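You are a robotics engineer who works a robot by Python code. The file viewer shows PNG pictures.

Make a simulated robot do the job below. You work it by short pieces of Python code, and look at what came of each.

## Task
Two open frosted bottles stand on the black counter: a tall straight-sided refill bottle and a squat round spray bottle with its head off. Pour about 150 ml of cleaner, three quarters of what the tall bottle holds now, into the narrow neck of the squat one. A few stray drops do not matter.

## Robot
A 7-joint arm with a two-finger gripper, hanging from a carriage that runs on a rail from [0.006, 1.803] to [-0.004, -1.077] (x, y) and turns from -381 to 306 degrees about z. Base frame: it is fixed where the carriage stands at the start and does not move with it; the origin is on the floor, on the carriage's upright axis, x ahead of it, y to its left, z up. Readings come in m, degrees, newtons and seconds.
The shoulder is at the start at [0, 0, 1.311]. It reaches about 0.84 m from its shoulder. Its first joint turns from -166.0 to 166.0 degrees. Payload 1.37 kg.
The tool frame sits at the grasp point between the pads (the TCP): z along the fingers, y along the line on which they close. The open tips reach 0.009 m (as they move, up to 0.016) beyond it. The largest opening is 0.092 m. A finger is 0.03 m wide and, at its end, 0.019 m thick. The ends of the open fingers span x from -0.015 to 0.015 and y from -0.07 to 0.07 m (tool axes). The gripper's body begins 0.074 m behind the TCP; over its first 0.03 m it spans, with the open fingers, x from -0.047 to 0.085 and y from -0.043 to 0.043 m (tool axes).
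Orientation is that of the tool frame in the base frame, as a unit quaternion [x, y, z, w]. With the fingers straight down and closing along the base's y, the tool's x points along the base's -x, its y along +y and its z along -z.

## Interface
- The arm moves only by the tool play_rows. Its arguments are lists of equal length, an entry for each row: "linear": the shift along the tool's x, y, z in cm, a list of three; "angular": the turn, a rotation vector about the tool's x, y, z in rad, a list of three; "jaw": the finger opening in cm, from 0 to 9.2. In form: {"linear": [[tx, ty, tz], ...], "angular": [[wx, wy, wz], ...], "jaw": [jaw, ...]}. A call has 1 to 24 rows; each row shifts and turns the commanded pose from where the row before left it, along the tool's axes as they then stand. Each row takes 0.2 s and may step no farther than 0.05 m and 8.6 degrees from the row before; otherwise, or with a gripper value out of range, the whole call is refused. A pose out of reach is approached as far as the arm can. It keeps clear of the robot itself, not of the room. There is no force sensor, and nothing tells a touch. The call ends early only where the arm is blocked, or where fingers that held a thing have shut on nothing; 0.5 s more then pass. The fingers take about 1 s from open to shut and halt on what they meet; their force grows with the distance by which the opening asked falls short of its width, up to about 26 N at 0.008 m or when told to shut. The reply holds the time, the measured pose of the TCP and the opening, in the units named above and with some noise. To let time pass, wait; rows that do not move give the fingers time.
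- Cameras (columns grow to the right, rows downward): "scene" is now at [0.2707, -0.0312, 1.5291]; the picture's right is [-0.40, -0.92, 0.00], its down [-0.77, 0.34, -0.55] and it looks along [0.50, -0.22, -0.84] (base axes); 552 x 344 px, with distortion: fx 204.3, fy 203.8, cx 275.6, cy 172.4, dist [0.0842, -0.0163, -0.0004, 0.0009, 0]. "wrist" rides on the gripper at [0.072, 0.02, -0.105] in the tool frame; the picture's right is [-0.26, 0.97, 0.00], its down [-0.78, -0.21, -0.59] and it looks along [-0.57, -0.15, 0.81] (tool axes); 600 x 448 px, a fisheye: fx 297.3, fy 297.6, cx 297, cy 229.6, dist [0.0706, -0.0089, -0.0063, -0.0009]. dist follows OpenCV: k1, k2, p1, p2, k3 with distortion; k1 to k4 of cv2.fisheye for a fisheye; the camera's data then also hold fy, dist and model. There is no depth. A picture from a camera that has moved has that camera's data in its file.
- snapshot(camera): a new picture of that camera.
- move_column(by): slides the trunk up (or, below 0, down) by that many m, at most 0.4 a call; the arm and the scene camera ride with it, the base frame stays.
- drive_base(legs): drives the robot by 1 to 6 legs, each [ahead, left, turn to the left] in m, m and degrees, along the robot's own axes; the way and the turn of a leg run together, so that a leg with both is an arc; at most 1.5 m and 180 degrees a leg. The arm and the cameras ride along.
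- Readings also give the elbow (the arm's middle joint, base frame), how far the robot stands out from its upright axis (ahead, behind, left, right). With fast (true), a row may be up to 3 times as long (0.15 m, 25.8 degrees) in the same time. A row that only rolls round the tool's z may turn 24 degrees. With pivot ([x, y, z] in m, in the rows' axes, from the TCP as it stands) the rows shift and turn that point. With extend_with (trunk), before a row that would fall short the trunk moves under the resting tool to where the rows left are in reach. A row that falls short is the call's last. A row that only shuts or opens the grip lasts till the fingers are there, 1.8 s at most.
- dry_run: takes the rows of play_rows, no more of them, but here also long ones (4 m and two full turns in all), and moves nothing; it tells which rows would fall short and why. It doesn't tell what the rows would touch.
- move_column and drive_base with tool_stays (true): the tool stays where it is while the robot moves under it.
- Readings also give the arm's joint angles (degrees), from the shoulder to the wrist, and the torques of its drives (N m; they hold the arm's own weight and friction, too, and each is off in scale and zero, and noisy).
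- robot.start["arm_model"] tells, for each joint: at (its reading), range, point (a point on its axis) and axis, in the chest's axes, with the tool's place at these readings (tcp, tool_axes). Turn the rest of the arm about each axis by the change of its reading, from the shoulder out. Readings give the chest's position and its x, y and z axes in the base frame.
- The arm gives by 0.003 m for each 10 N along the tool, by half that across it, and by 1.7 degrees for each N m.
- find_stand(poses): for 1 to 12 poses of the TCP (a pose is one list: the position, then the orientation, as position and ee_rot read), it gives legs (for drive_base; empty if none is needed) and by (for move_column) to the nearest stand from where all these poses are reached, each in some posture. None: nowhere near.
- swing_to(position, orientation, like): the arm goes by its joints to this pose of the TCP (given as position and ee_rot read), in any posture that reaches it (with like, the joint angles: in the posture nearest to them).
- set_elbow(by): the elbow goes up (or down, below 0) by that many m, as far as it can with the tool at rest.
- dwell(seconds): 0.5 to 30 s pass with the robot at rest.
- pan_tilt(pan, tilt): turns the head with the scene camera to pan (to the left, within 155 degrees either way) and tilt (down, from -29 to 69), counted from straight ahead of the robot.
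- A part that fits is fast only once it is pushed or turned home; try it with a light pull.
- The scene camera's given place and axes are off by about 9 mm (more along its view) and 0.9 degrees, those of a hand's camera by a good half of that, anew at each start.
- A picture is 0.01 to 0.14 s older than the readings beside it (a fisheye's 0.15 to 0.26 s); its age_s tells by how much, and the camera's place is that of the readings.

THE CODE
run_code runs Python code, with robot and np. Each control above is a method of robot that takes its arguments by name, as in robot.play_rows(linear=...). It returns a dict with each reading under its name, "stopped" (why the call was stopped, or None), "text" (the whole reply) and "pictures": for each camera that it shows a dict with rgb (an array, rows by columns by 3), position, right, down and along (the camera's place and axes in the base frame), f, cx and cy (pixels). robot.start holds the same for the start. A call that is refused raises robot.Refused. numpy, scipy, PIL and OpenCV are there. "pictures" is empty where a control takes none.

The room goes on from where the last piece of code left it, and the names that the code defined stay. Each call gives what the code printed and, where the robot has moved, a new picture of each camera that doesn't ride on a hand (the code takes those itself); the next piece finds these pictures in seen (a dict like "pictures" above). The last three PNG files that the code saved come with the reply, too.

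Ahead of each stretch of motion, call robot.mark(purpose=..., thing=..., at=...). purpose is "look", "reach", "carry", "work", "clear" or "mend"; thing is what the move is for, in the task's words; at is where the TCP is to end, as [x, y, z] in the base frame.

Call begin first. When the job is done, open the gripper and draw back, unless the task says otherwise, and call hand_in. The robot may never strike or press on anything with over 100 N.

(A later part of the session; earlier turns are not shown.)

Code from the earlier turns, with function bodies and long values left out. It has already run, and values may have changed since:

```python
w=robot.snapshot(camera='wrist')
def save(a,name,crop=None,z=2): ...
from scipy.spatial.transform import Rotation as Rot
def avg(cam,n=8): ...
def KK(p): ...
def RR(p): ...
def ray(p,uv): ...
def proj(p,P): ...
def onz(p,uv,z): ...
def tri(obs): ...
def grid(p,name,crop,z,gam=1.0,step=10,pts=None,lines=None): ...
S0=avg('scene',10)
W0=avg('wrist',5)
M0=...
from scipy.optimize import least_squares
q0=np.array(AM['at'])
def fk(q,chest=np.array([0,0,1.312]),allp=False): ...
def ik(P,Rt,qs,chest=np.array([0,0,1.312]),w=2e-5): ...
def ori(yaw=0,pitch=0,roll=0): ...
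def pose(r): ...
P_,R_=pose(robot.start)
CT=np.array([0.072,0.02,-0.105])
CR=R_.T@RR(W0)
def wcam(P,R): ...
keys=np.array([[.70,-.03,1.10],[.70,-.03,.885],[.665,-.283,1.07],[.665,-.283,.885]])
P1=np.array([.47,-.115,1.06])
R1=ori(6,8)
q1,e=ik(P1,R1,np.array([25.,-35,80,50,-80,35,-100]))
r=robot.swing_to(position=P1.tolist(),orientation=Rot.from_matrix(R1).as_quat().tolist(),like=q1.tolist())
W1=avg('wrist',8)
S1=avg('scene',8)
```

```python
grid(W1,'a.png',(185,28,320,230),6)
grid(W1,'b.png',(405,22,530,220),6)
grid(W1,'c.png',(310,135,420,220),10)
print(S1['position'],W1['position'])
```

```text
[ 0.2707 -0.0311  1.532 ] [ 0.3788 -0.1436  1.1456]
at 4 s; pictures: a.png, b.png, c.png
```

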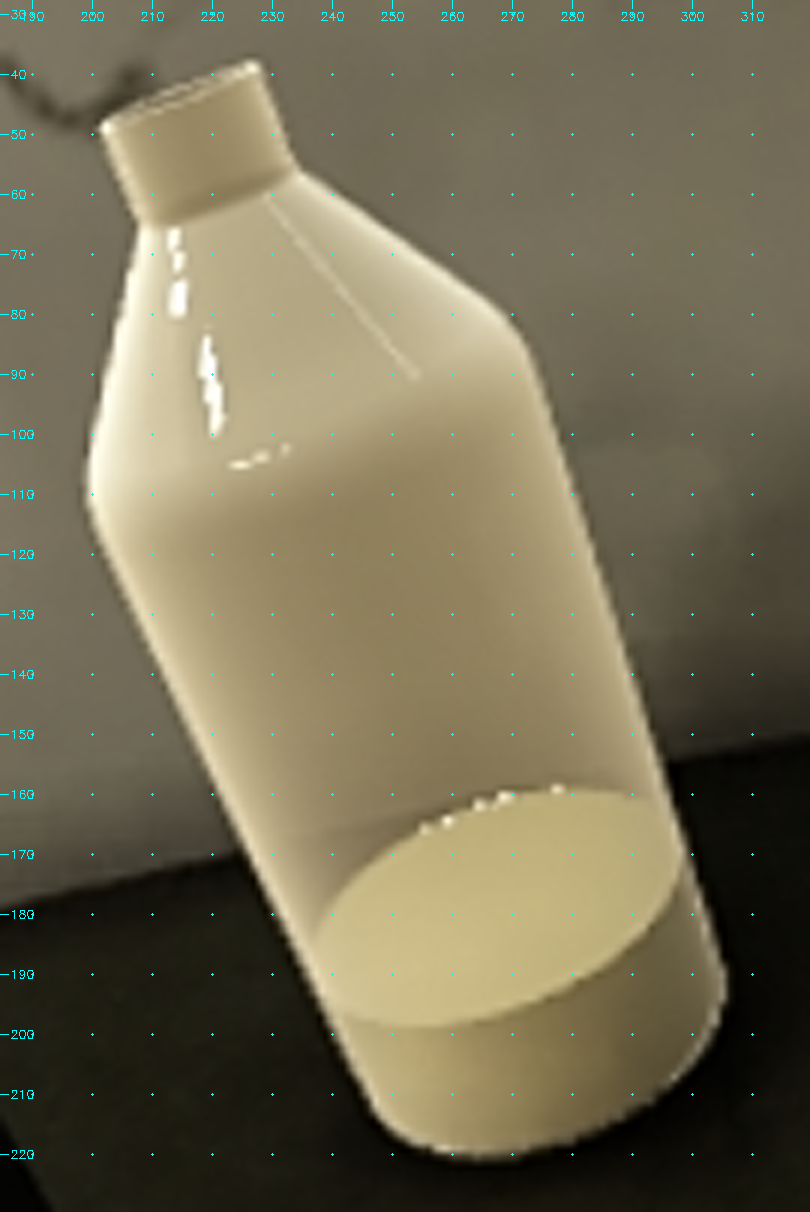

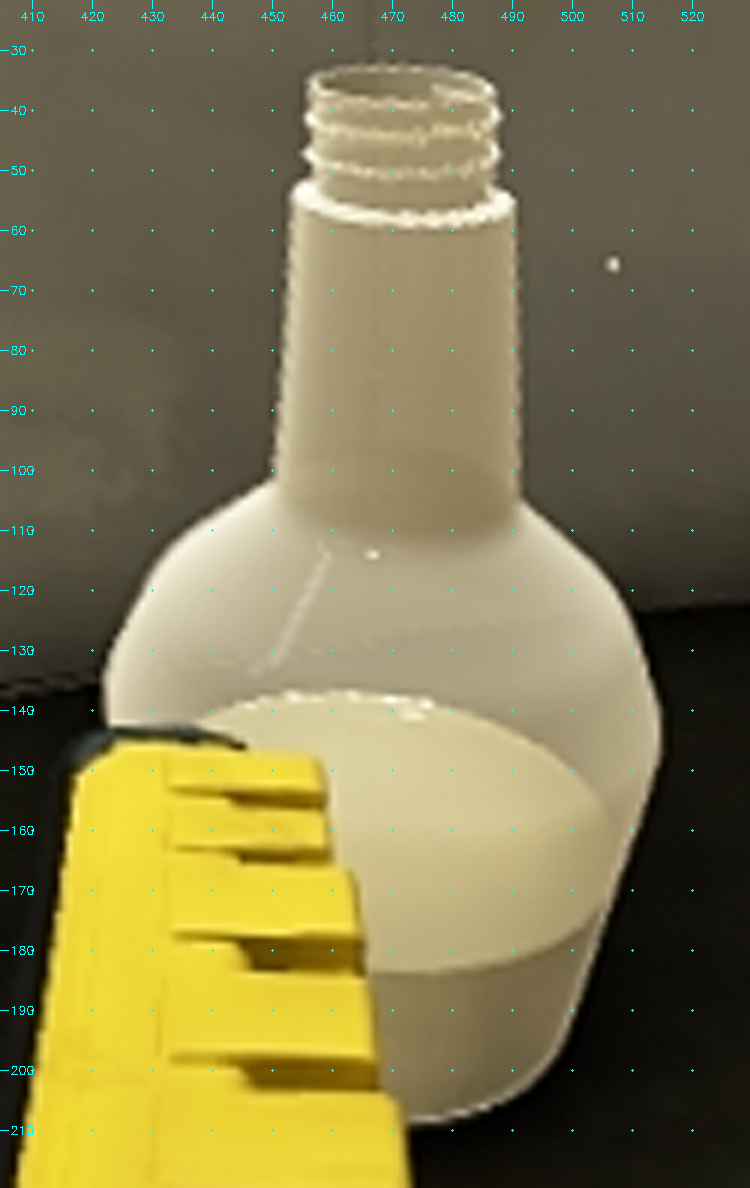

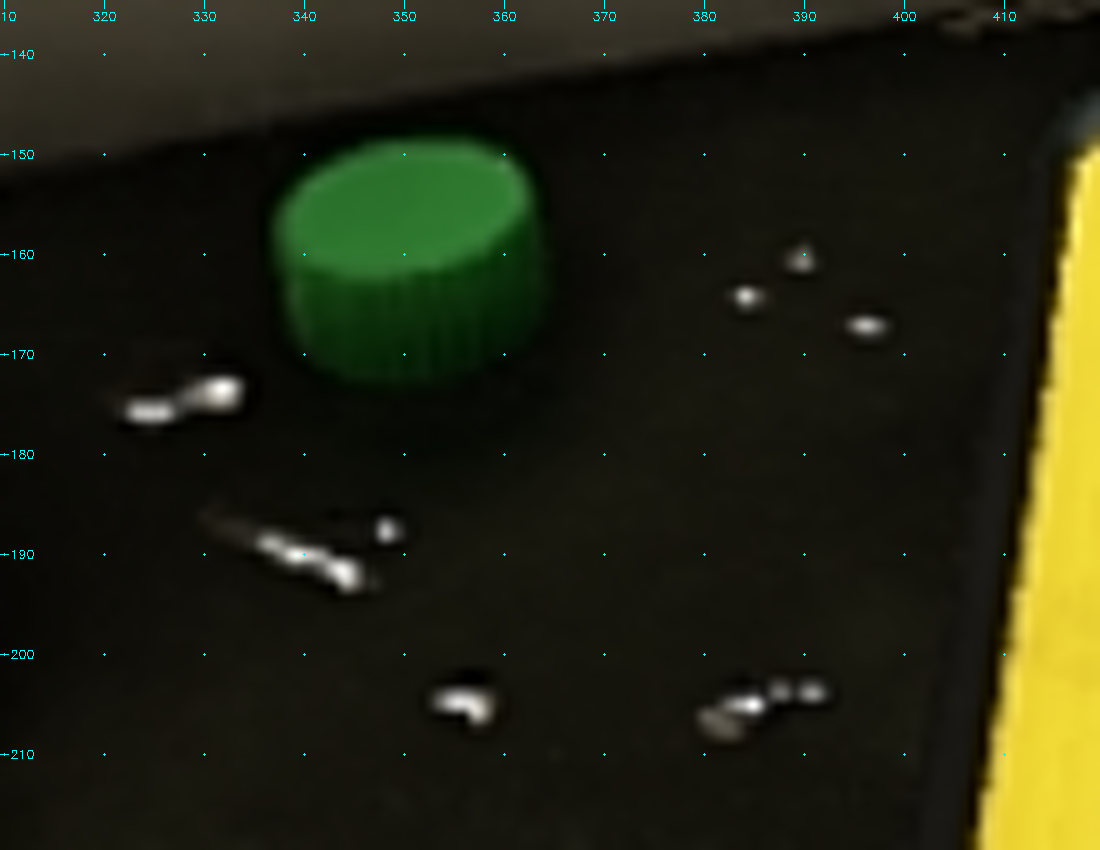

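```python
print('tall mouth',tri([(S0,(213.3,137.8)),(W1,(214.7,43.6))]))
print('squat mouth',tri([(S0,(298,128.3)),(W1,(471.6,36))]))
print('cap',tri([(S0,(252.3,156.1)),(W1,(350,155.3))]))
print('drop',tri([(S0,(261,176.7)),(W1,(356,205))]),tri([(S0,(265.8,157)),(W1,(384.2,164.2))]),tri([(S0,(243.8,165)),(W1,(324.5,175.7))]))
print('liq',tri([(S0,(226.8,173.6)),(W1,(267.8,179))]))
def rz(p,uv,c):
    # closest approach of ray to a vertical axis -> (r,z)
    d=np.atleast_2d(ray(p,uv));o=p['position'];h=d[:,:2];t=((c[:2]-o[:2])@h.T)/(h**2).sum(1)
    X=o+d*t[:,None];v=X[:,:2]-c[:2]
    return np.c_[np.sign(h[:,0]*v[:,1]-h[:,1]*v[:,0])*np.linalg.norm(v,axis=1),X[:,2]]
T=tri([(S0,(213.3,137.8)),(W1,(214.7,43.6))])[0]
print(rz(W1,[(201.3,49),(228.2,38.5),(208,65),(234.3,56),(199.3,112),(272.7,87),(217,151),(286.3,130),(246,210),(305.3,190)],T))
Q=tri([(S0,(298,128.3)),(W1,(471.6,36))])[0]
print(rz(W1,[(455.8,36),(487.5,37),(453.3,54),(490.5,55),(450.2,101),(491.4,104),(421.8,136),(515,144)],Q))
```

```text
tall mouth (array([ 0.6844, -0.0319,  1.12  ]), [np.float64(0.00025302240125923503), np.float64(0.0002530224012593653)])
squat mouth (array([ 0.6572, -0.2727,  1.0836]), [np.float64(0.0022435427334816078), np.float64(0.0022435427334816316)])
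cap (array([ 0.7285, -0.1382,  0.9324]), [np.float64(0.0010304458307683027), np.float64(0.0010304458307683385)])
drop (array([ 0.6395, -0.1368,  0.9202]), [np.float64(0.0009796809423270134), np.float64(0.0009796809423269564)]) (array([ 0.7126, -0.183 ,  0.9206]), [np.float64(0.00300981226151632), np.float64(0.0030098122615163196)]) (array([ 0.7154, -0.0989,  0.9152]), [np.float64(0.0006042193394260165), np.float64(0.000604219339426011)])
liq (array([ 0.681 , -0.0323,  0.9486]), [np.float64(0.00041905322478529423), np.float64(0.0004190532247852849)])
[[ 0.0141  1.1201]
 [-0.0145  1.12  ]
 [ 0.014   1.1023]
 [-0.0141  1.1009]
 [ 0.0418  1.0608]
 [-0.0411  1.0563]
 [ 0.0426  1.0109]
 [-0.0408  1.0028]
 [ 0.0426  0.9188]
 [-0.0408  0.9125]]
[[ 0.0168  1.0831]
 [-0.0124  1.083 ]
 [ 0.0198  1.0657]
 [-0.0152  1.0662]
 [ 0.0234  1.0169]
 [-0.0185  1.0169]
 [ 0.0539  0.9773]
 [-0.0478  0.9784]]
at 4 s; pictures: none, as the robot has not moved
```

```python
grid(S1,'a.png',(240,178,345,260),11,.8)
grid(W1,'b.png',(110,195,235,365),7,1.3)
grid(W1,'c.png',(370,135,495,335),6,1.3)
```

```text
at 4 s; pictures: a.png, b.png, c.png
```

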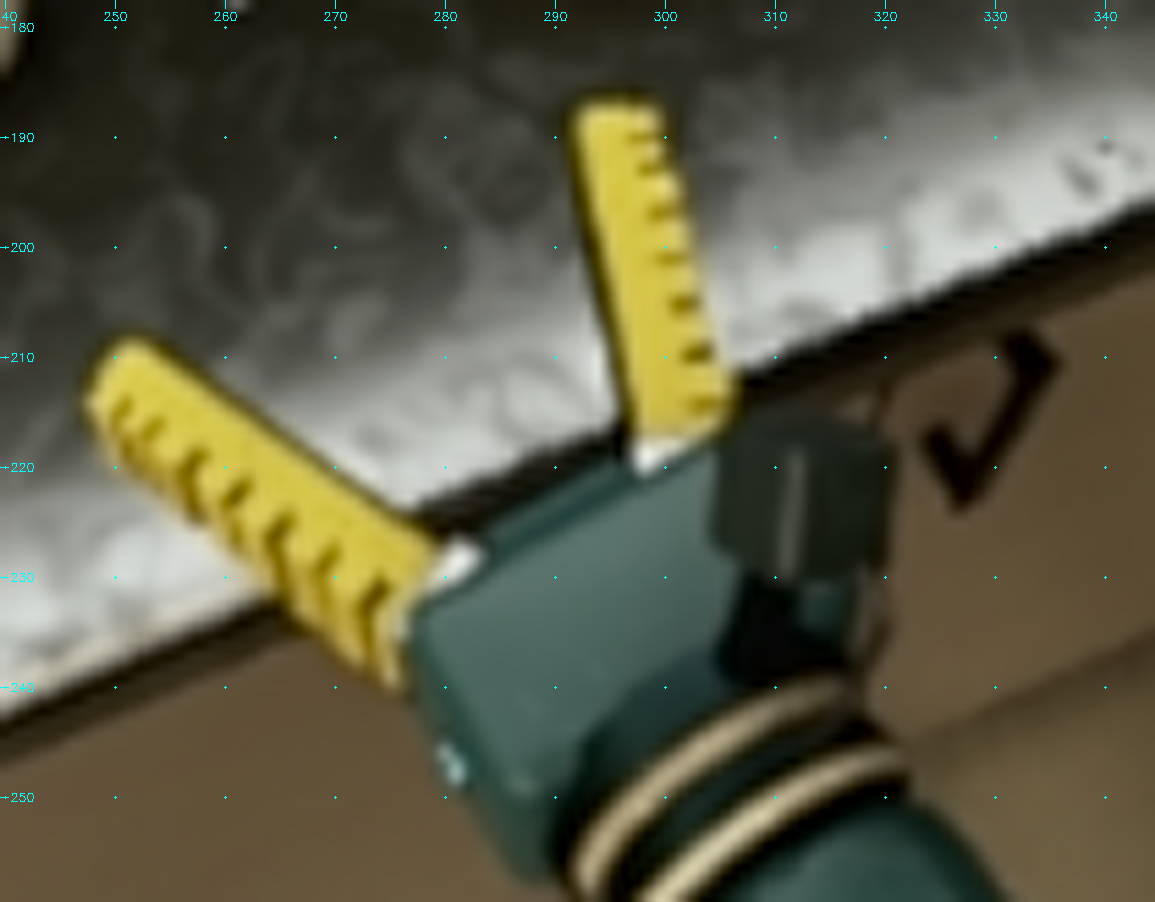

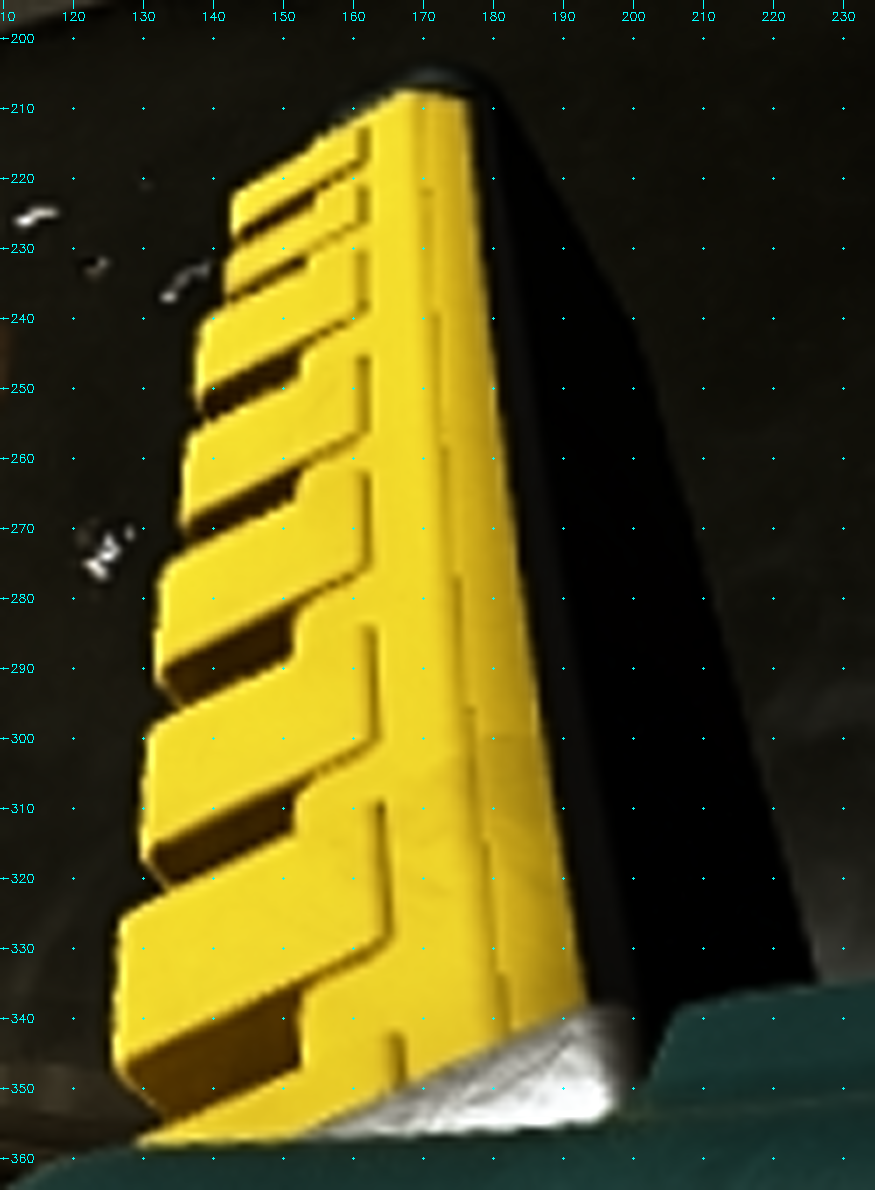

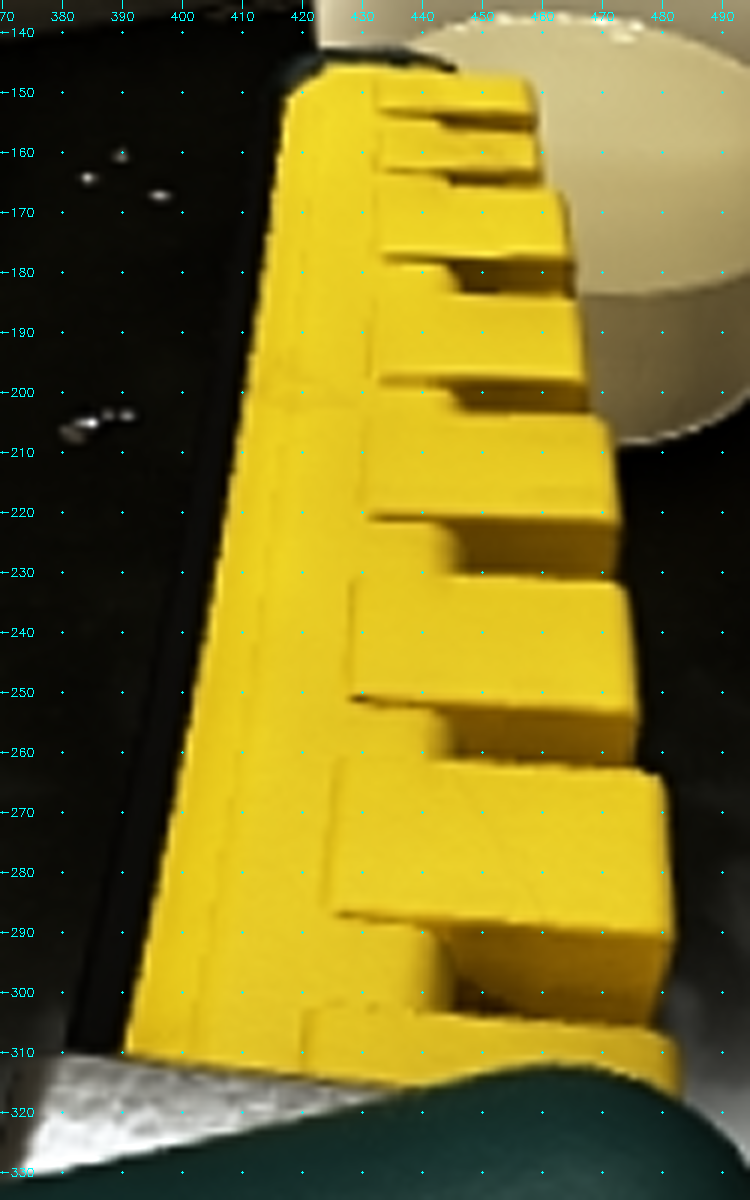

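```python
grid(W1,'a.png',(10,130,145,325),6,.7)
grid(S1,'b.png',(0,180,185,310),6,.7)
grid(W1,'c.png',(490,270,600,410),7,.6)
```

```text
at 4 s; pictures: a.png, b.png, c.png
```

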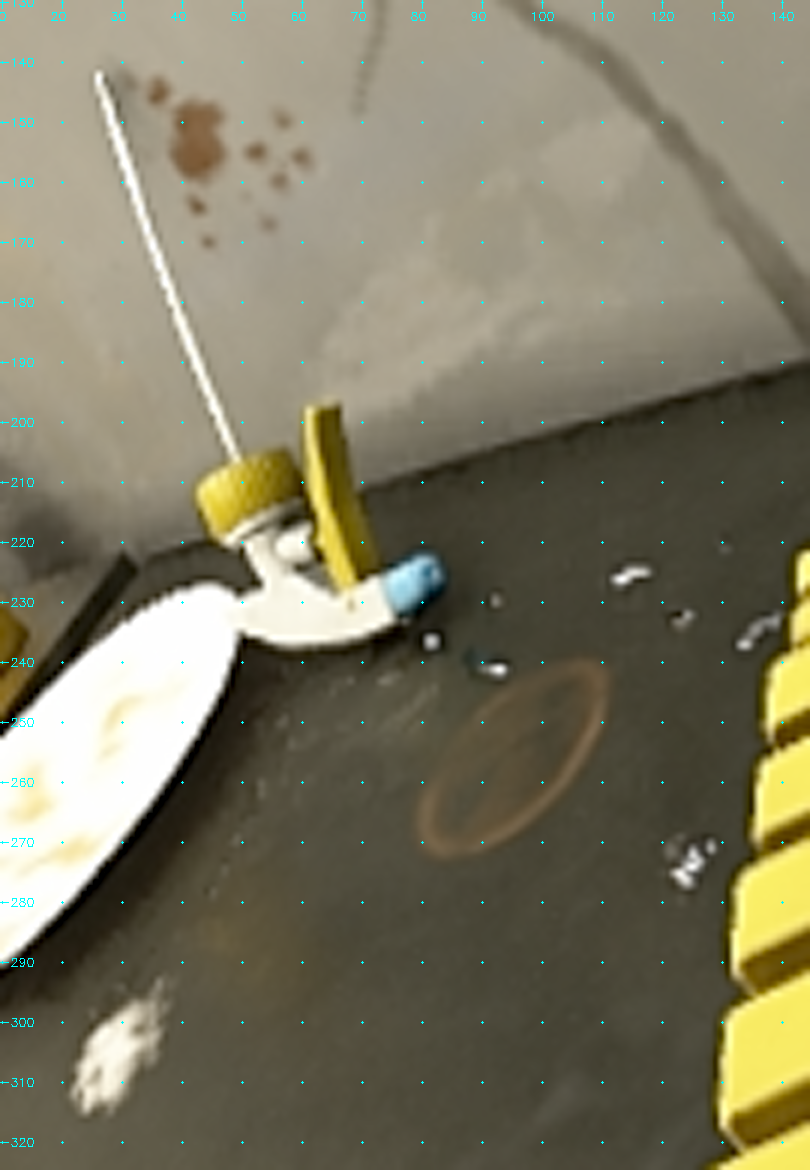

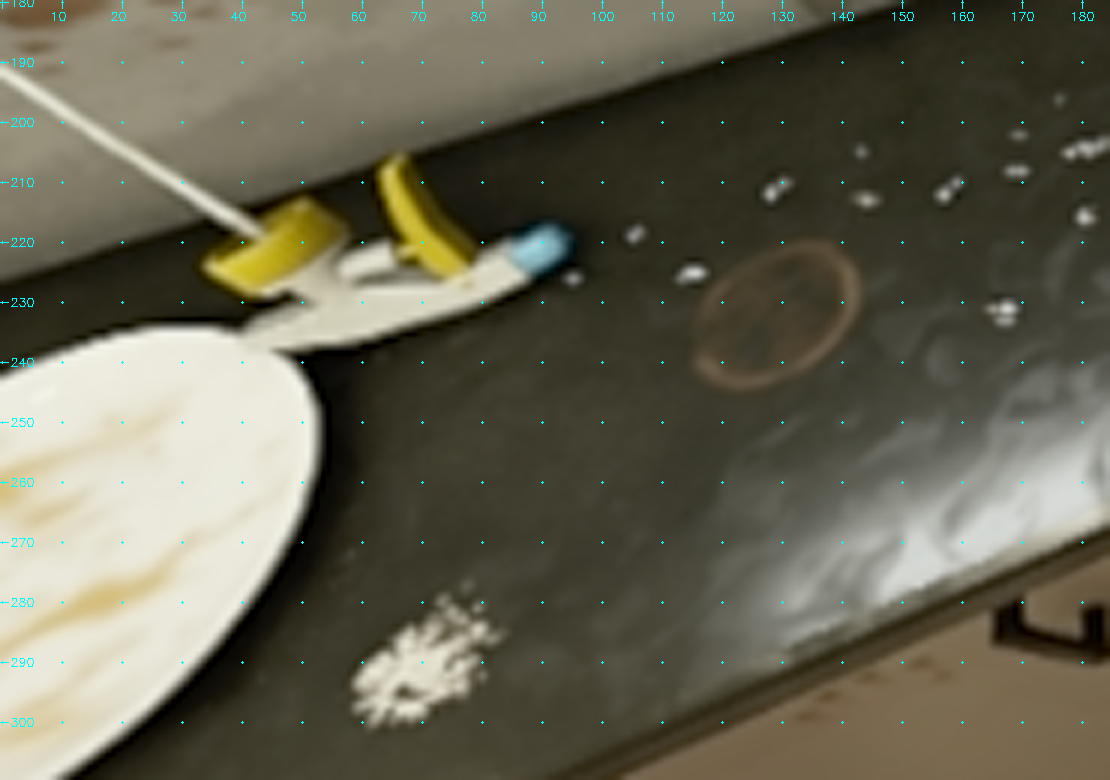

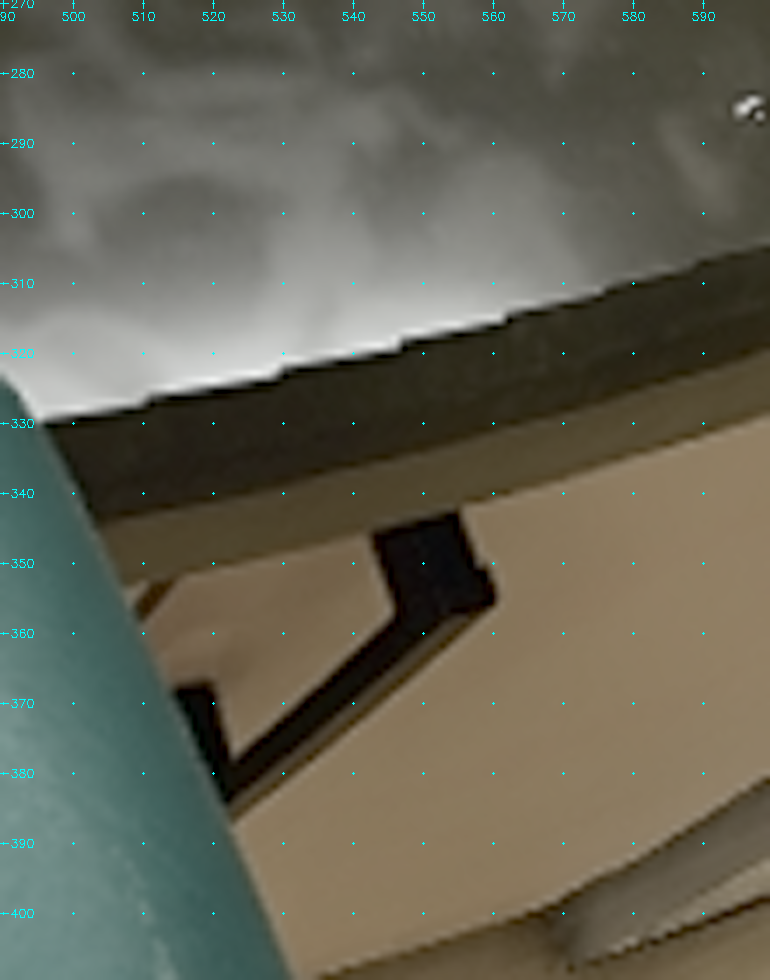

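```python
grid(W0,'a.png',(185,110,285,280),6,.6)
grid(S1,'b.png',(310,150,390,235),12,.6)
```

```text
at 4 s; pictures: a.png, b.png
```

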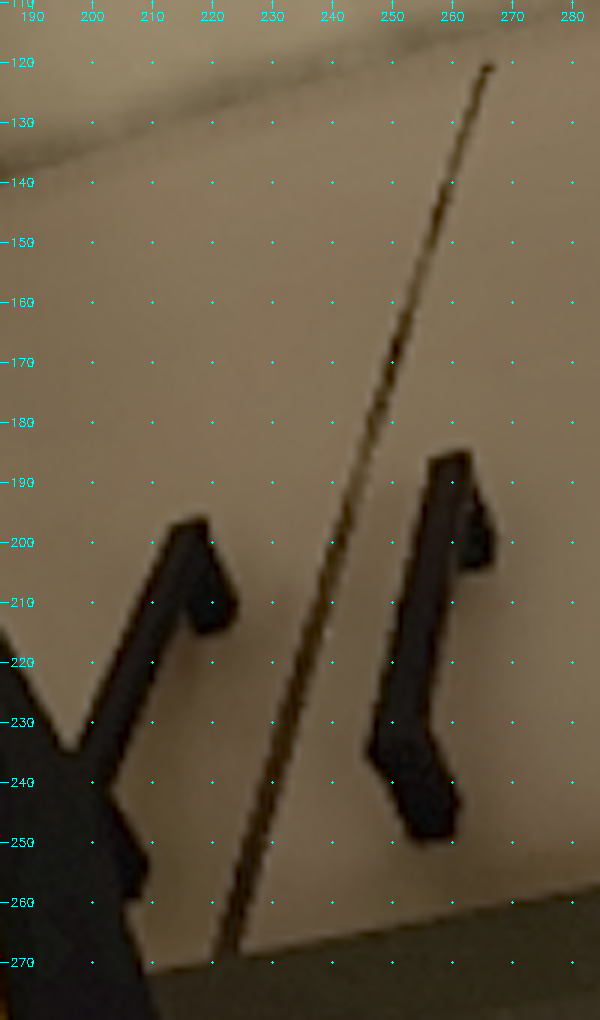

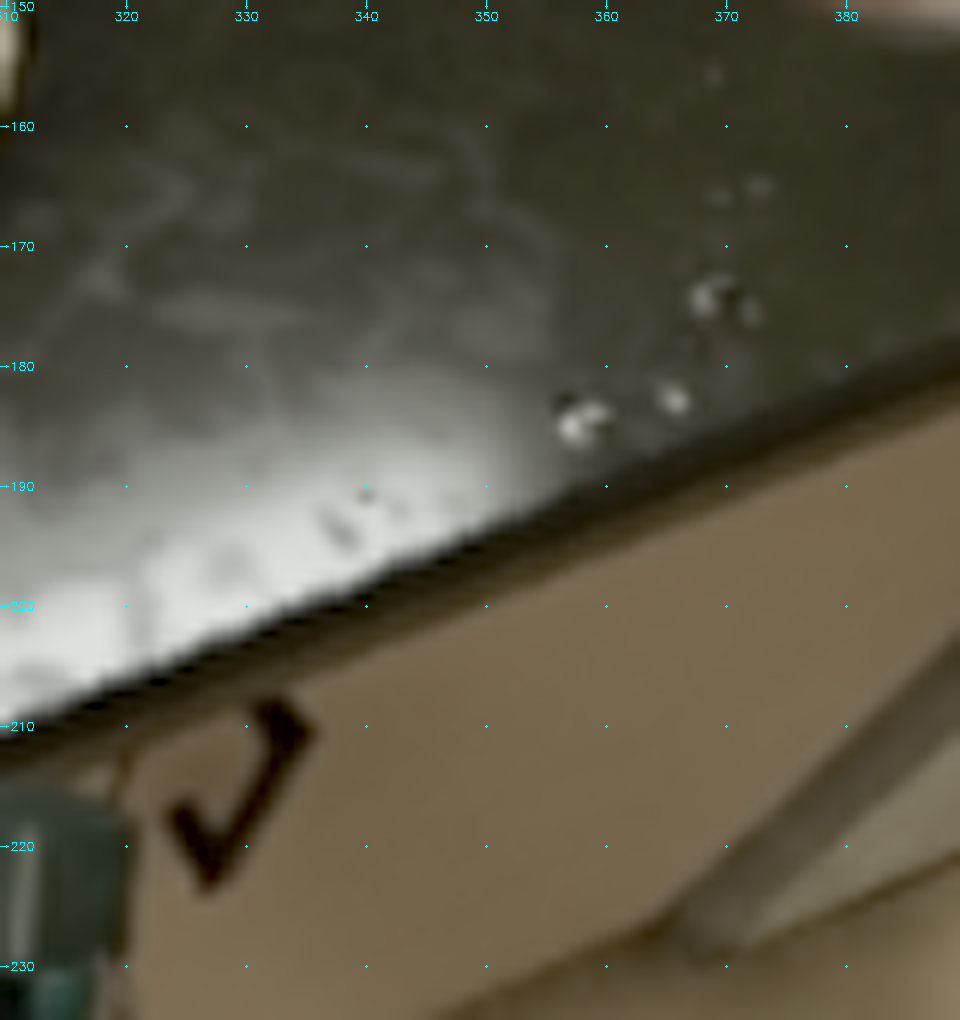

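```python
from scipy.ndimage import map_coordinates, gaussian_filter
def edges(p,poly,step=4,w=2.0,minc=3,raw=False):
    g=gaussian_filter(p['rgbf'].mean(2),.5);poly=np.array(poly,float)
    L=np.r_[0,np.cumsum(np.linalg.norm(np.diff(poly,axis=0),axis=1))];out=[]
    at=lambda s:np.array([np.interp(s,L,poly[:,0]),np.interp(s,L,poly[:,1])])
    for s in np.arange(step/2,L[-1],step):
        c=at(s);t=at(s+1)-at(s-1);t/=np.linalg.norm(t);n=np.array([-t[1],t[0]])
        if not(3<c[0]<g.shape[1]-4 and 3<c[1]<g.shape[0]-4): continue
        u=np.arange(-w-.5,w+.51,.1)
        pr=np.mean([map_coordinates(g,[(at(s+k)+np.outer(u,n))[:,1],(at(s+k)+np.outer(u,n))[:,0]],order=1) for k in (-1.5,-.75,0,.75,1.5)],0)
        d=np.abs(pr[10:]-pr[:-10]);i=d.argmax()
        if 0<i<len(d)-1 and d[i]>minc:
            ww=np.clip(d-.6*d[i],0,None)*(np.abs(np.arange(len(d))-i)<12); out.append(c+n*(ww@u[5:-5])/ww.sum())
    return np.array(out).reshape(-1,2)
V={'S0':S0,'S1':S1,'W0':W0,'W1':W1}
PT=[]  # (onplane, sigma, {view:uv})
for a,b in [((368,177.8),(113.3,328)),((370,165.8),(111.2,344.2)),((373,164.8),(105,343.3)),((369,173.5),(111,333)),((373,175.3),(101.3,328))]+M0[:5]: PT.append((1,.7,{'S0':a,'W0':b}))
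PT+=[(1,.7,{'S0':(143.6,212.3),'W0':(589.5,302.8),'W1':(123.4,232.6)}),
(1,.7,{'S0':(157.7,210.4),'W0':(576.7,305.2),'W1':(136,235)}),
(1,.7,{'S0':(166.6,231.3),'W0':(586,274.5),'W1':(124.6,273.8)}),
(1,.7,{'S0':(128.5,210.4),'W1':(114.6,225.4)}),(1,.7,{'S0':(105,218),'W1':(92.3,229.8)}),(1,.7,{'S0':(94.2,225.8),'W1':(81.6,236.4)}),(1,.7,{'S0':(114,224.8),'W1':(92,241)}),(1,.7,{'S0':(142.8,204.6),'W1':(130.4,221)}),
(1,.5,{'S0':(128.6,231.7),'S1':(129,232),'W1':(95,255.5)}),
(1,1,{'S0':(261,176.7),'W1':(356,205)}),(1,.7,{'S0':(265.8,157),'W1':(384.2,164.2)}),(1,.7,{'S0':(266.4,155),'W1':(389.7,160.6)}),(1,.7,{'S0':(269.8,158),'W1':(396.2,167.1)}),(1,1,{'S0':(243.8,165),'W1':(324.5,175.7)}),(1,1,{'S0':(246.4,164),'W1':(331.3,173.7)}),
(1,1.2,{'S1':(358,184.3),'W1':(597,285),'W0':(130.5,321)}),
(0,.8,{'S1':(66,205.7),'W1':(63.4,197.6)}),
(0,1,{'S0':(413.5,146),'W0':(44.5,350)}),(0,.7,{'S0':(226.3,287.8),'W0':(414,87.5)}),
(0,.4,{'S0':(252.3,156.1),'W1':(350,155.3)})]
FP=[((165.3,329),(424.5,286.5)),((163.3,300),(427.7,250.8)),((162.2,275.5),(430,220.7)),((161.7,256),(431.5,198)),((161.7,239),(432.3,177.5)),((161.7,226),(432.5,163)),((161.8,217.3),(432.5,153)),((126,347.5),(482,290.5)),((130,316),(476,253.3)),((132,290.5),(473,222)),((135.5,269.5),(467.3,198.3)),((137.7,251),(465,177.7)),((193.5,338.5),(390.5,310)),((142.6,222.3),(458,147.8)),((176.3,209),(417.5,150))]
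FS={12:((280.2,226.3),(297,217.3)),13:((247.3,214),(299.5,186.7)),14:((252.3,208.3),(291.8,187.3))}
ED=[]  # (view, kind, pts, sigma)
def add(v,kind,poly,sg=.4,**k): e=edges(V[v],poly,**k); ED.append((v,kind,e,sg)); return len(e)
print(add('W1','back',[(75,210),(110,199),(145,190),(185,179.5),(222,170.7)],step=10,w=3),add('W1','back',[(300,154),(350,144.5),(400,137.5)],step=10,w=3),add('W1','back',[(514,123),(560,120),(595,119)],step=10,w=3))
print(add('S0','back',[(92,197.5),(148,180),(195,165.5)],step=10,w=3),add('S0','back',[(238,151.5),(288,136)],step=10,w=3),add('S0','back',[(306,129.5),(340,118.5),(388,102)],step=10,w=3))
print(add('W0','back',[(514,361),(560,344),(597,327.5)],step=10,w=3))
print(add('W1','front',[(497,329.5),(547,319),(597,304.5)],step=10),add('W0','front',[(4,324),(70,319),(127,313.3)],step=12),add('W0','front',[(486,246.5),(540,232.5),(596,216.5)],step=12),add('S1','front',[(310,209.5),(345,194.5)],step=8))
print(add('W0','v1',[(265.5,122),(222.5,266)],step=500)); ED.pop()
ED.append(('W0','v1',np.array([(265.8,121),(257.3,146),(250.2,170),(240.7,202),(235,222),(228,246),(222.3,267)]),.4))
print(add('W1','body',[(202.5,121),(246,210)],step=8),add('W1','body',[(275,94),(304.5,187)],step=8))
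print(add('S0','body',[(205,159),(215.5,182)],.5),add('S0','body',[(234.5,152),(240.5,173)],.5))
print(add('W1','neck',[(202.3,52),(207.3,63)]),add('W1','neck',[(229,41),(233.3,53)]))
print(add('W1','liq',[(241,196),(247,198),(255,198.8),(265,197.5),(275,194),(285,188.3),(293,181.5),(297,175.5)],step=5),add('W1','liq',[(238.5,181),(243,174.5),(250,169)],step=5),add('W1','liq',[(281,159.3),(289,160),(294,162)],step=5))
print(add('S0','liq',[(218,182),(222,183.7),(227,183.8),(232,182),(236,178.7),(238.7,174)],step=3),add('S0','liq',[(217,168),(221,165),(226,163.4),(231,163.4),(235,165)],step=3))
print(add('W1','sneck',[(453,62),(450.4,98)]),add('W1','sneck',[(490.5,62),(491.3,100)]))
print(add('W1','sliq',[(468,183.4),(478,183.4),(490,181),(498,177.5),(504,172.5)]),add('W1','sliq',[(480,139.5),(490,143.5),(498,149),(504,155)]))
print(add('S0','sliq',[(285,163.7),(290,166.6),(295,167.3),(301,166),(305,162.5)],step=3),add('S0','sliq',[(284,150.3),(289,147),(295,145.8),(301,146.8),(306,150.5)],step=3))
ED.append(('W1','srim',np.array([(456.3,35.6),(460,33.7),(470,32.8),(480,33.7),(487,36.6),(482,38.7),(471,39),(462,38.2)]),.5))
CEN=[('S0','T',(213.3,137.8),.4),('W1','T',(214.7,43.6),.4),('S0','Q',(298,128.3),.6)]
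def corr(p,d):
    R=RR(p);q=dict(p);q['position']=p['position']+R@d[:3];q['right'],q['down'],q['along']=(R@Rot.from_rotvec(d[3:]).as_matrix()).T;return q
G0=dict(zc=.9,xb=.8,xf=.47,k=0,v1x=.5,v1y=-.39,tx=.69,ty=-.03,tz=1.11,tr=.042,tn=.0145,tl=.94,lr=.041,qx=.66,qy=-.28,qz=1.075,qr=.014,sn0=.018,sn1=-.07,sl=.95,slr=.048,blur=.3)
def solve(extra=None,ps=(.0004,.0015),verbose=True):
    names=list(G0);vs=list(V)
    X0=[tri([(V[v],uv) for v,uv in o.items()])[0] for _,_,o in PT]
    x0=np.r_[[G0[n] for n in names],np.zeros(12+6*len(vs)),np.ravel(X0)]
    ng=len(names)
    def unpack(x):
        g=dict(zip(names,x[:ng]));ds,dw=x[ng:ng+6],x[ng+6:ng+12];dv=x[ng+12:ng+12+6*len(vs)].reshape(-1,6)
        C={v:corr(V[v],(ds if v[0]=='S' else dw)+dv[i]) for i,v in enumerate(vs)}
        return g,ds,dw,dv,C,x[ng+12+6*len(vs):].reshape(-1,3)
    def f(x,rep=False):
        g,ds,dw,dv,C,X=unpack(x);o={}
        o['ps']=ds/np.array([.005,.005,.008,.01,.01,.01]);o['pw']=dw/np.array([.003,.003,.004,.006,.006,.006]);o['pv']=(dv/np.repeat(ps,3)).ravel()
        for v in vs:
            ii=[i for i,t in enumerate(PT) if v in t[2]]
            if ii: o['pt'+v]=((proj(C[v],X[ii]).reshape(-1,2)-np.array([PT[i][2][v] for i in ii]))/np.array([PT[i][1] for i in ii])[:,None]).ravel()
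        o['pl']=np.array([(X[i,2]-g['zc']-.0005)/.0005 for i,t in enumerate(PT) if t[0]])
        Tc=np.array([g['tx'],g['ty'],g['tz']]);Qc=np.array([g['qx'],g['qy'],g['qz']])
        for j,(v,kind,e,sg) in enumerate(ED):
            if len(e)<2: continue
            c=C[v];bl=g['blur']
            if kind in('back','front'):
                a=np.array([g['xb'] if kind=='back' else g['xf'],0,g['zc']]);n=np.cross(a-c['position'],[g['k'],1,0]);r=ray(c,e)@n/np.linalg.norm(n)*c['f']/1.5
            elif kind=='v1':
                n=np.cross(np.array([g['v1x'],g['v1y'],0])-c['position'],[0,0,1]);r=ray(c,e)@n/np.linalg.norm(n)*c['f']
            elif kind in('body','neck','sneck'):
                cc=Qc if kind=='sneck' else Tc;a=rz(c,e,cc);D=np.hypot(np.linalg.norm(cc[:2]-c['position'][:2]),a[:,1]-c['position'][2])
                R0={'body':g['tr'],'neck':g['tn'],'sneck':g['sn0']+g['sn1']*(a[:,1]-g['qz']+.02)}[kind];r=(np.abs(a[:,0])-R0)/D*c['f']-bl
            else:
                cc,z,R0={'liq':(Tc,g['tl'],g['lr']),'sliq':(Qc,g['sl'],g['slr']),'srim':(Qc,g['qz'],g['qr']),'trim':(Tc,g['tz'],g['tn'])}[kind]
                Y=onz(c,e,z);an=np.arctan2(Y[:,1]-cc[1],Y[:,0]-cc[0]);F=lambda an:proj(c,np.c_[cc[0]+R0*np.cos(an),cc[1]+R0*np.sin(an),z+0*an])
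                A=F(an);t=F(an+.01)-A;t/=np.linalg.norm(t,axis=1)[:,None];r=(e-A)[:,0]*t[:,1]-(e-A)[:,1]*t[:,0]
            o[f'{j}{v}{kind}']=r/sg
        o['cen']=np.ravel([(proj(C[v],Tc if n=='T' else Qc)-uv)/sg for v,n,uv,sg in CEN])
        o['misc']=np.array([(g['v1x']-.5)/.05,(g['blur']-.25)/.15])
        ct=corr(wcam(np.zeros(3),np.eye(3)),dw);m=np.array([1,-1,1]);FX=[];rr=[]
        dl=ray(ct,[a for a,b in FP])*m;dr=ray(ct,[b for a,b in FP])
        for a,b in zip(dl,dr):
            Ma=np.eye(3)-np.outer(a,a);Mb=np.eye(3)-np.outer(b,b);FX.append(np.linalg.solve(Ma+Mb,Ma@(ct['position']*m)+Mb@ct['position']))
        FX=np.array(FX);o['fing']=np.r_[(proj(ct,FX)-[b for a,b in FP]).ravel(),(proj(ct,FX*m)-[a for a,b in FP]).ravel()]/.7
        Rt=RR(W1)@CR.T;Pt=W1['position']-Rt@CT
        o['fs']=np.ravel([(proj(C['S1'],[Pt+Rt@(FX[i]*m),Pt+Rt@FX[i]])-np.array(u))/.7 for i,u in FS.items()])
        if extra: o.update(extra(g,C,ct))
        if rep: return o,FX
        return np.concatenate(list(o.values()))
    r=least_squares(f,x0,x_scale=.001,loss='soft_l1',f_scale=2,max_nfev=40)
    g,ds,dw,dv,C,X=unpack(r.x);sd=np.sqrt(np.diag(np.linalg.pinv(r.jac.T@r.jac)));o,FX=f(r.x,True)
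    if verbose:
        print({n:(round(float(g[n]),4),round(float(s),4)) for n,s in zip(names,sd)});print('ds',ds,sd[ng:ng+6]);print('dw',dw,sd[ng+6:ng+12]);print(dv)
        print({k:round(float(np.sqrt(np.mean(v**2))),2) for k,v in o.items()})
    return g,ds,dw,C,X,FX
import time;t=time.time()
g,ds,dw,C,X,FX=solve();print(FX,time.time()-t)
```

```text
15 10 8
11 5 9
9
10 10 10 5
0
12 12
6 5
3 3
13 3 2
7 7
9 10
9 7
7 8
{'zc': (0.8879, 0.0053), 'xb': (0.8232, 0.0093), 'xf': (0.4793, 0.004), 'k': (0.0002, 0.0021), 'v1x': (0.5, 0.05), 'v1y': (-0.3251, 0.0347), 'tx': (0.7034, 0.0071), 'ty': (-0.0238, 0.0019), 'tz': (1.1125, 0.0029), 'tr': (0.0447, 0.0008), 'tn': (0.0149, 0.0003), 'tl': (0.9302, 0.0045), 'lr': (0.0436, 0.0007), 'qx': (0.6737, 0.0066), 'qy': (-0.2783, 0.0023), 'qz': (1.0756, 0.003), 'qr': (0.015, 0.0004), 'sn0': (0.0182, 0.0004), 'sn1': (-0.0752, 0.0091), 'sl': (0.9329, 0.0044), 'slr': (0.0504, 0.0008), 'blur': (0.268, 0.1288)}
ds [ 0.0008  0.0017 -0.0087  0.0082 -0.0118 -0.0011] [0.0024 0.0028 0.0065 0.0032 0.0035 0.0022]
dw [-0.0012  0.0032  0.0015 -0.0053  0.0073 -0.0029] [0.0007 0.0013 0.0037 0.0018 0.0015 0.0008]
[[ 0.      0.     -0.      0.0002 -0.0001  0.    ]
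 [-0.     -0.      0.      0.     -0.0002 -0.0001]
 [ 0.0001  0.     -0.     -0.0001  0.0001 -0.0015]
 [ 0.0001 -0.     -0.     -0.0001  0.0008  0.0014]]
{'ps': 0.75, 'pw': 0.81, 'pv': 0.31, 'ptS0': 0.38, 'ptS1': 1.23, 'ptW0': 0.85, 'ptW1': 5.71, 'pl': 0.1, '0W1back': 0.2, '1W1back': 0.19, '2W1back': 0.47, '3S0back': 0.32, '4S0back': 0.79, '5S0back': 0.18, '6W0back': 0.45, '7W1front': 0.33, '8W0front': 0.18, '9W0front': 0.16, '10S1front': 0.21, '11W0v1': 0.41, '12W1body': 0.38, '13W1body': 0.26, '14S0body': 0.11, '15S0body': 0.11, '16W1neck': 0.07, '17W1neck': 0.15, '18W1liq': 0.23, '19W1liq': 0.22, '20W1liq': 0.49, '21S0liq': 0.18, '22S0liq': 0.43, '23W1sneck': 0.26, '24W1sneck': 0.28, '25W1sliq': 0.23, '26W1sliq': 0.2, '27S0sliq': 0.24, '28S0sliq': 0.41, '29W1srim': 0.16, 'cen': 0.66, 'misc': 0.08, 'fing': 0.32, 'fs': 0.83}
[[ 0.0131  0.0344 -0.0608]
 [ 0.0134  0.0391 -0.0496]
 [ 0.0135  0.0441 -0.0378]
 [ 0.0134  0.049  -0.0263]
 [ 0.0133  0.0543 -0.0139]
 [ 0.0134  0.0587 -0.0034]
 [ 0.0135  0.0621  0.0048]
 [ 0.0132  0.0468 -0.0662]
 [ 0.0132  0.0509 -0.0543]
 [ 0.0131  0.0559 -0.0423]
 [ 0.0135  0.0596 -0.0312]
 [ 0.0131  0.0653 -0.0183]
 [ 0.0113  0.0253 -0.0638]
 [ 0.0134  0.0742  0.0055]
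 [ 0.0112  0.0589  0.0148]] 38.32901978492737
at 4 s; pictures: none, as the robot has not moved
```

```python
for i,t in enumerate(PT):
    for v,uv in t[2].items():
        e=proj(C[v],X[i])-uv
        if np.linalg.norm(e)>1.5: print(i,v,uv,e)
for t in PT:
    if t[2].get('W1')==(597,285): del t[2]['W1']
def fprior(g,C,ct):
    m=np.array([1,-1,1]);F=[]
    for i in (2,13,14):
        a=ray(ct,FP[i][0])*m;b=ray(ct,FP[i][1]);Ma=np.eye(3)-np.outer(a,a);Mb=np.eye(3)-np.outer(b,b);F.append(np.linalg.solve(Ma+Mb,Ma@(ct['position']*m)+Mb@ct['position']))
    return {'fp':np.array([(F[0][0]-.015)/.001,(F[1][1]-.0698)/.001,(F[2][2]-.0085)/.0015])}
G0=dict(g)
g,ds,dw,C,X,FX=solve(fprior);print(FX[[2,12,13,14]])
```

```text
25 S1 (358, 184.3) [-0.8888  3.1593]
25 W1 (597, 285) [41.0036 -2.5778]
25 W0 (130.5, 321) [ 3.813  -3.7067]
{'zc': (0.8961, 0.0027), 'xb': (0.8065, 0.0053), 'xf': (0.4735, 0.0019), 'k': (0.0005, 0.0021), 'v1x': (0.5, 0.05), 'v1y': (-0.3255, 0.0347), 'tx': (0.6911, 0.0038), 'ty': (-0.027, 0.0012), 'tz': (1.1133, 0.0014), 'tr': (0.0433, 0.0005), 'tn': (0.0144, 0.0003), 'tl': (0.9366, 0.0022), 'lr': (0.0424, 0.0005), 'qx': (0.6629, 0.0036), 'qy': (-0.2742, 0.0016), 'qz': (1.0773, 0.0013), 'qr': (0.0146, 0.0004), 'sn0': (0.0177, 0.0003), 'sn1': (-0.0751, 0.0091), 'sl': (0.9385, 0.0022), 'slr': (0.049, 0.0005), 'blur': (0.2715, 0.1289)}
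ds [ 0.0014  0.0059  0.0013  0.0075 -0.0083 -0.0016] [0.002  0.0022 0.0042 0.0032 0.0034 0.0023]
dw [-0.0016  0.0054  0.0002 -0.004   0.0072 -0.003 ] [0.0003 0.0008 0.0016 0.0017 0.0014 0.0008]
[[-0.      0.      0.      0.0001 -0.0004  0.0003]
 [ 0.0001  0.     -0.      0.0001  0.0002 -0.0003]
 [ 0.0001  0.     -0.0001 -0.0002  0.0002 -0.0016]
 [ 0.0001  0.0001 -0.     -0.0001  0.0006  0.0017]]
{'ps': 0.68, 'pw': 0.97, 'pv': 0.36, 'ptS0': 0.36, 'ptS1': 0.6, 'ptW0': 0.31, 'ptW1': 0.27, 'pl': 0.1, '0W1back': 0.2, '1W1back': 0.18, '2W1back': 0.34, '3S0back': 0.37, '4S0back': 0.76, '5S0back': 0.12, '6W0back': 0.52, '7W1front': 0.33, '8W0front': 0.17, '9W0front': 0.14, '10S1front': 0.33, '11W0v1': 0.44, '12W1body': 0.36, '13W1body': 0.26, '14S0body': 0.11, '15S0body': 0.09, '16W1neck': 0.05, '17W1neck': 0.15, '18W1liq': 0.23, '19W1liq': 0.21, '20W1liq': 0.48, '21S0liq': 0.19, '22S0liq': 0.4, '23W1sneck': 0.25, '24W1sneck': 0.27, '25W1sliq': 0.22, '26W1sliq': 0.17, '27S0sliq': 0.28, '28S0sliq': 0.32, '29W1srim': 0.16, 'cen': 0.54, 'misc': 0.1, 'fing': 0.32, 'fs': 0.83, 'fp': 1.02}
[[ 0.0148  0.0425 -0.0426]
 [ 0.0127  0.0244 -0.0676]
 [ 0.0148  0.0715 -0.0009]
 [ 0.0126  0.0568  0.0081]]
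at 4 s; pictures: none, as the robot has not moved
```

```python
from scipy.spatial.transform import Slerp
CMD=[P1.copy(),R1.copy()]
def rows(poses,jaw):
    P,R=CMD;L=[];A=[]
    for p,r in poses:
        L.append((R.T@(p-P)*100).tolist());A.append(Rot.from_matrix(R.T@r).as_rotvec().tolist());P,R=p,r
    return dict(linear=L,angular=A,jaw=list(map(float,np.broadcast_to(jaw,len(L)))))
def play(poses,jaw,show=True):
    r=robot.play_rows(**rows(poses,jaw));CMD[:]=[np.array(poses[-1][0]),np.array(poses[-1][1])]
    P,R=pose(r)
    if show or r['stopped']: print(r['text']);print('err mm',(P-CMD[0])*1000,'deg',np.degrees(Rot.from_matrix(R@CMD[1].T).as_rotvec()))
    return r
sm=lambda s:s*s*(3-2*s)
YAW=15;ax=ori(YAW)[:,2]
Tc=np.array([.690,-.0272,1.036]);P2=Tc-.075*ax
path=[]
for s in sm(np.linspace(0,1,9)[1:]):
    path.append((P1*(1-s)+P2*s,ori(6+(YAW-6)*s,8*(1-s))))
print(robot.dry_run(**rows(path+[(Tc,ori(YAW))],9.2))['text'])
robot.mark(purpose='reach',thing='tall refill bottle',at=(Tc-.006*ax).tolist())
r2=play(path,9.2)
W2=avg('wrist',8);S2=avg('scene',8);save(W2['rgb'],'w.png')
```

```text
every row is in reach
time: 5.7
position: [0.6192, -0.0464, 1.0351]
ee_rot: [0.7, 0.093, 0.701, -0.094]
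width: 0.0916
joint angles: [10.7, -5.7, 56.9, 24.6, -63.1, 29.3, -120.1]
joint torques: [0.44, 13.26, 14.46, 7.48, -0.04, 0.65, 0.06]
elbow: [0.1254, -0.0243, 1.0871]
joints allow a turn about the tool's z of: [300.0, -70.0]
trunk travel left (down, up): [-0.353, 0.307]
robot x, y, heading: [-0.0024, -0.0042, -0.2]
stands out: [0.644, 0.094, 0.1, 0.157]
chest position: [0.0001, 0.0003, 1.3145]
chest axes: [[1.0, 0.0, 0.0001], [0.0, 1.0, 0.0], [-0.0001, 0.0, 1.0]]
head pan, tilt: [-23.8, 56.8]
err mm [ 1.6444  0.2114 -0.9   ] deg [ 0.091  -0.0698  0.2054]
at 6 s; pictures: scene, w.png
```

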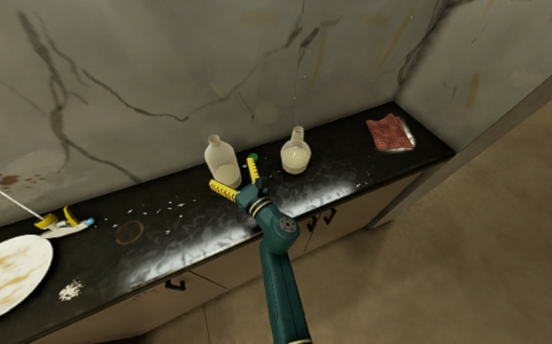

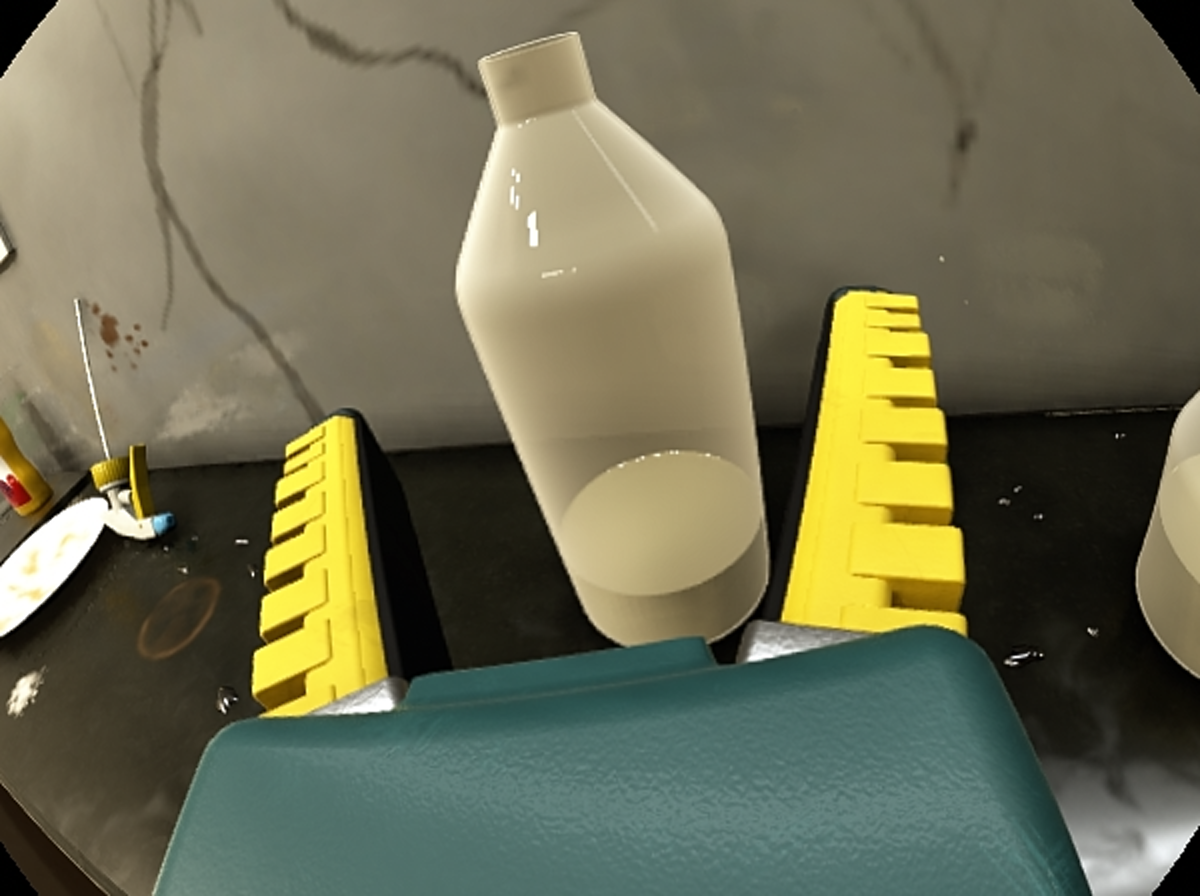

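```python
c2=corr(W2,dw)
def circ(c,z,r,n=72): a=np.linspace(0,2*np.pi,n);return np.c_[c[0]+r*np.cos(a),c[1]+r*np.sin(a),z+0*a]
Tt=(g['tx'],g['ty']);Qq=(g['qx'],g['qy'])
pts=np.vstack([proj(c2,circ(Tt,g['tz'],g['tn'],24)),proj(c2,circ(Tt,g['tl'],g['lr'])),proj(c2,X)])
grid(W2,'a.png',(215,5,395,330),4,pts=pts)
grid(W2,'b.png',(0,140,135,365),5,.7,pts=pts)
grid(W2,'c.png',(455,115,600,350),5,.7,pts=pts)
```

```text
at 6 s; pictures: a.png, b.png, c.png
```

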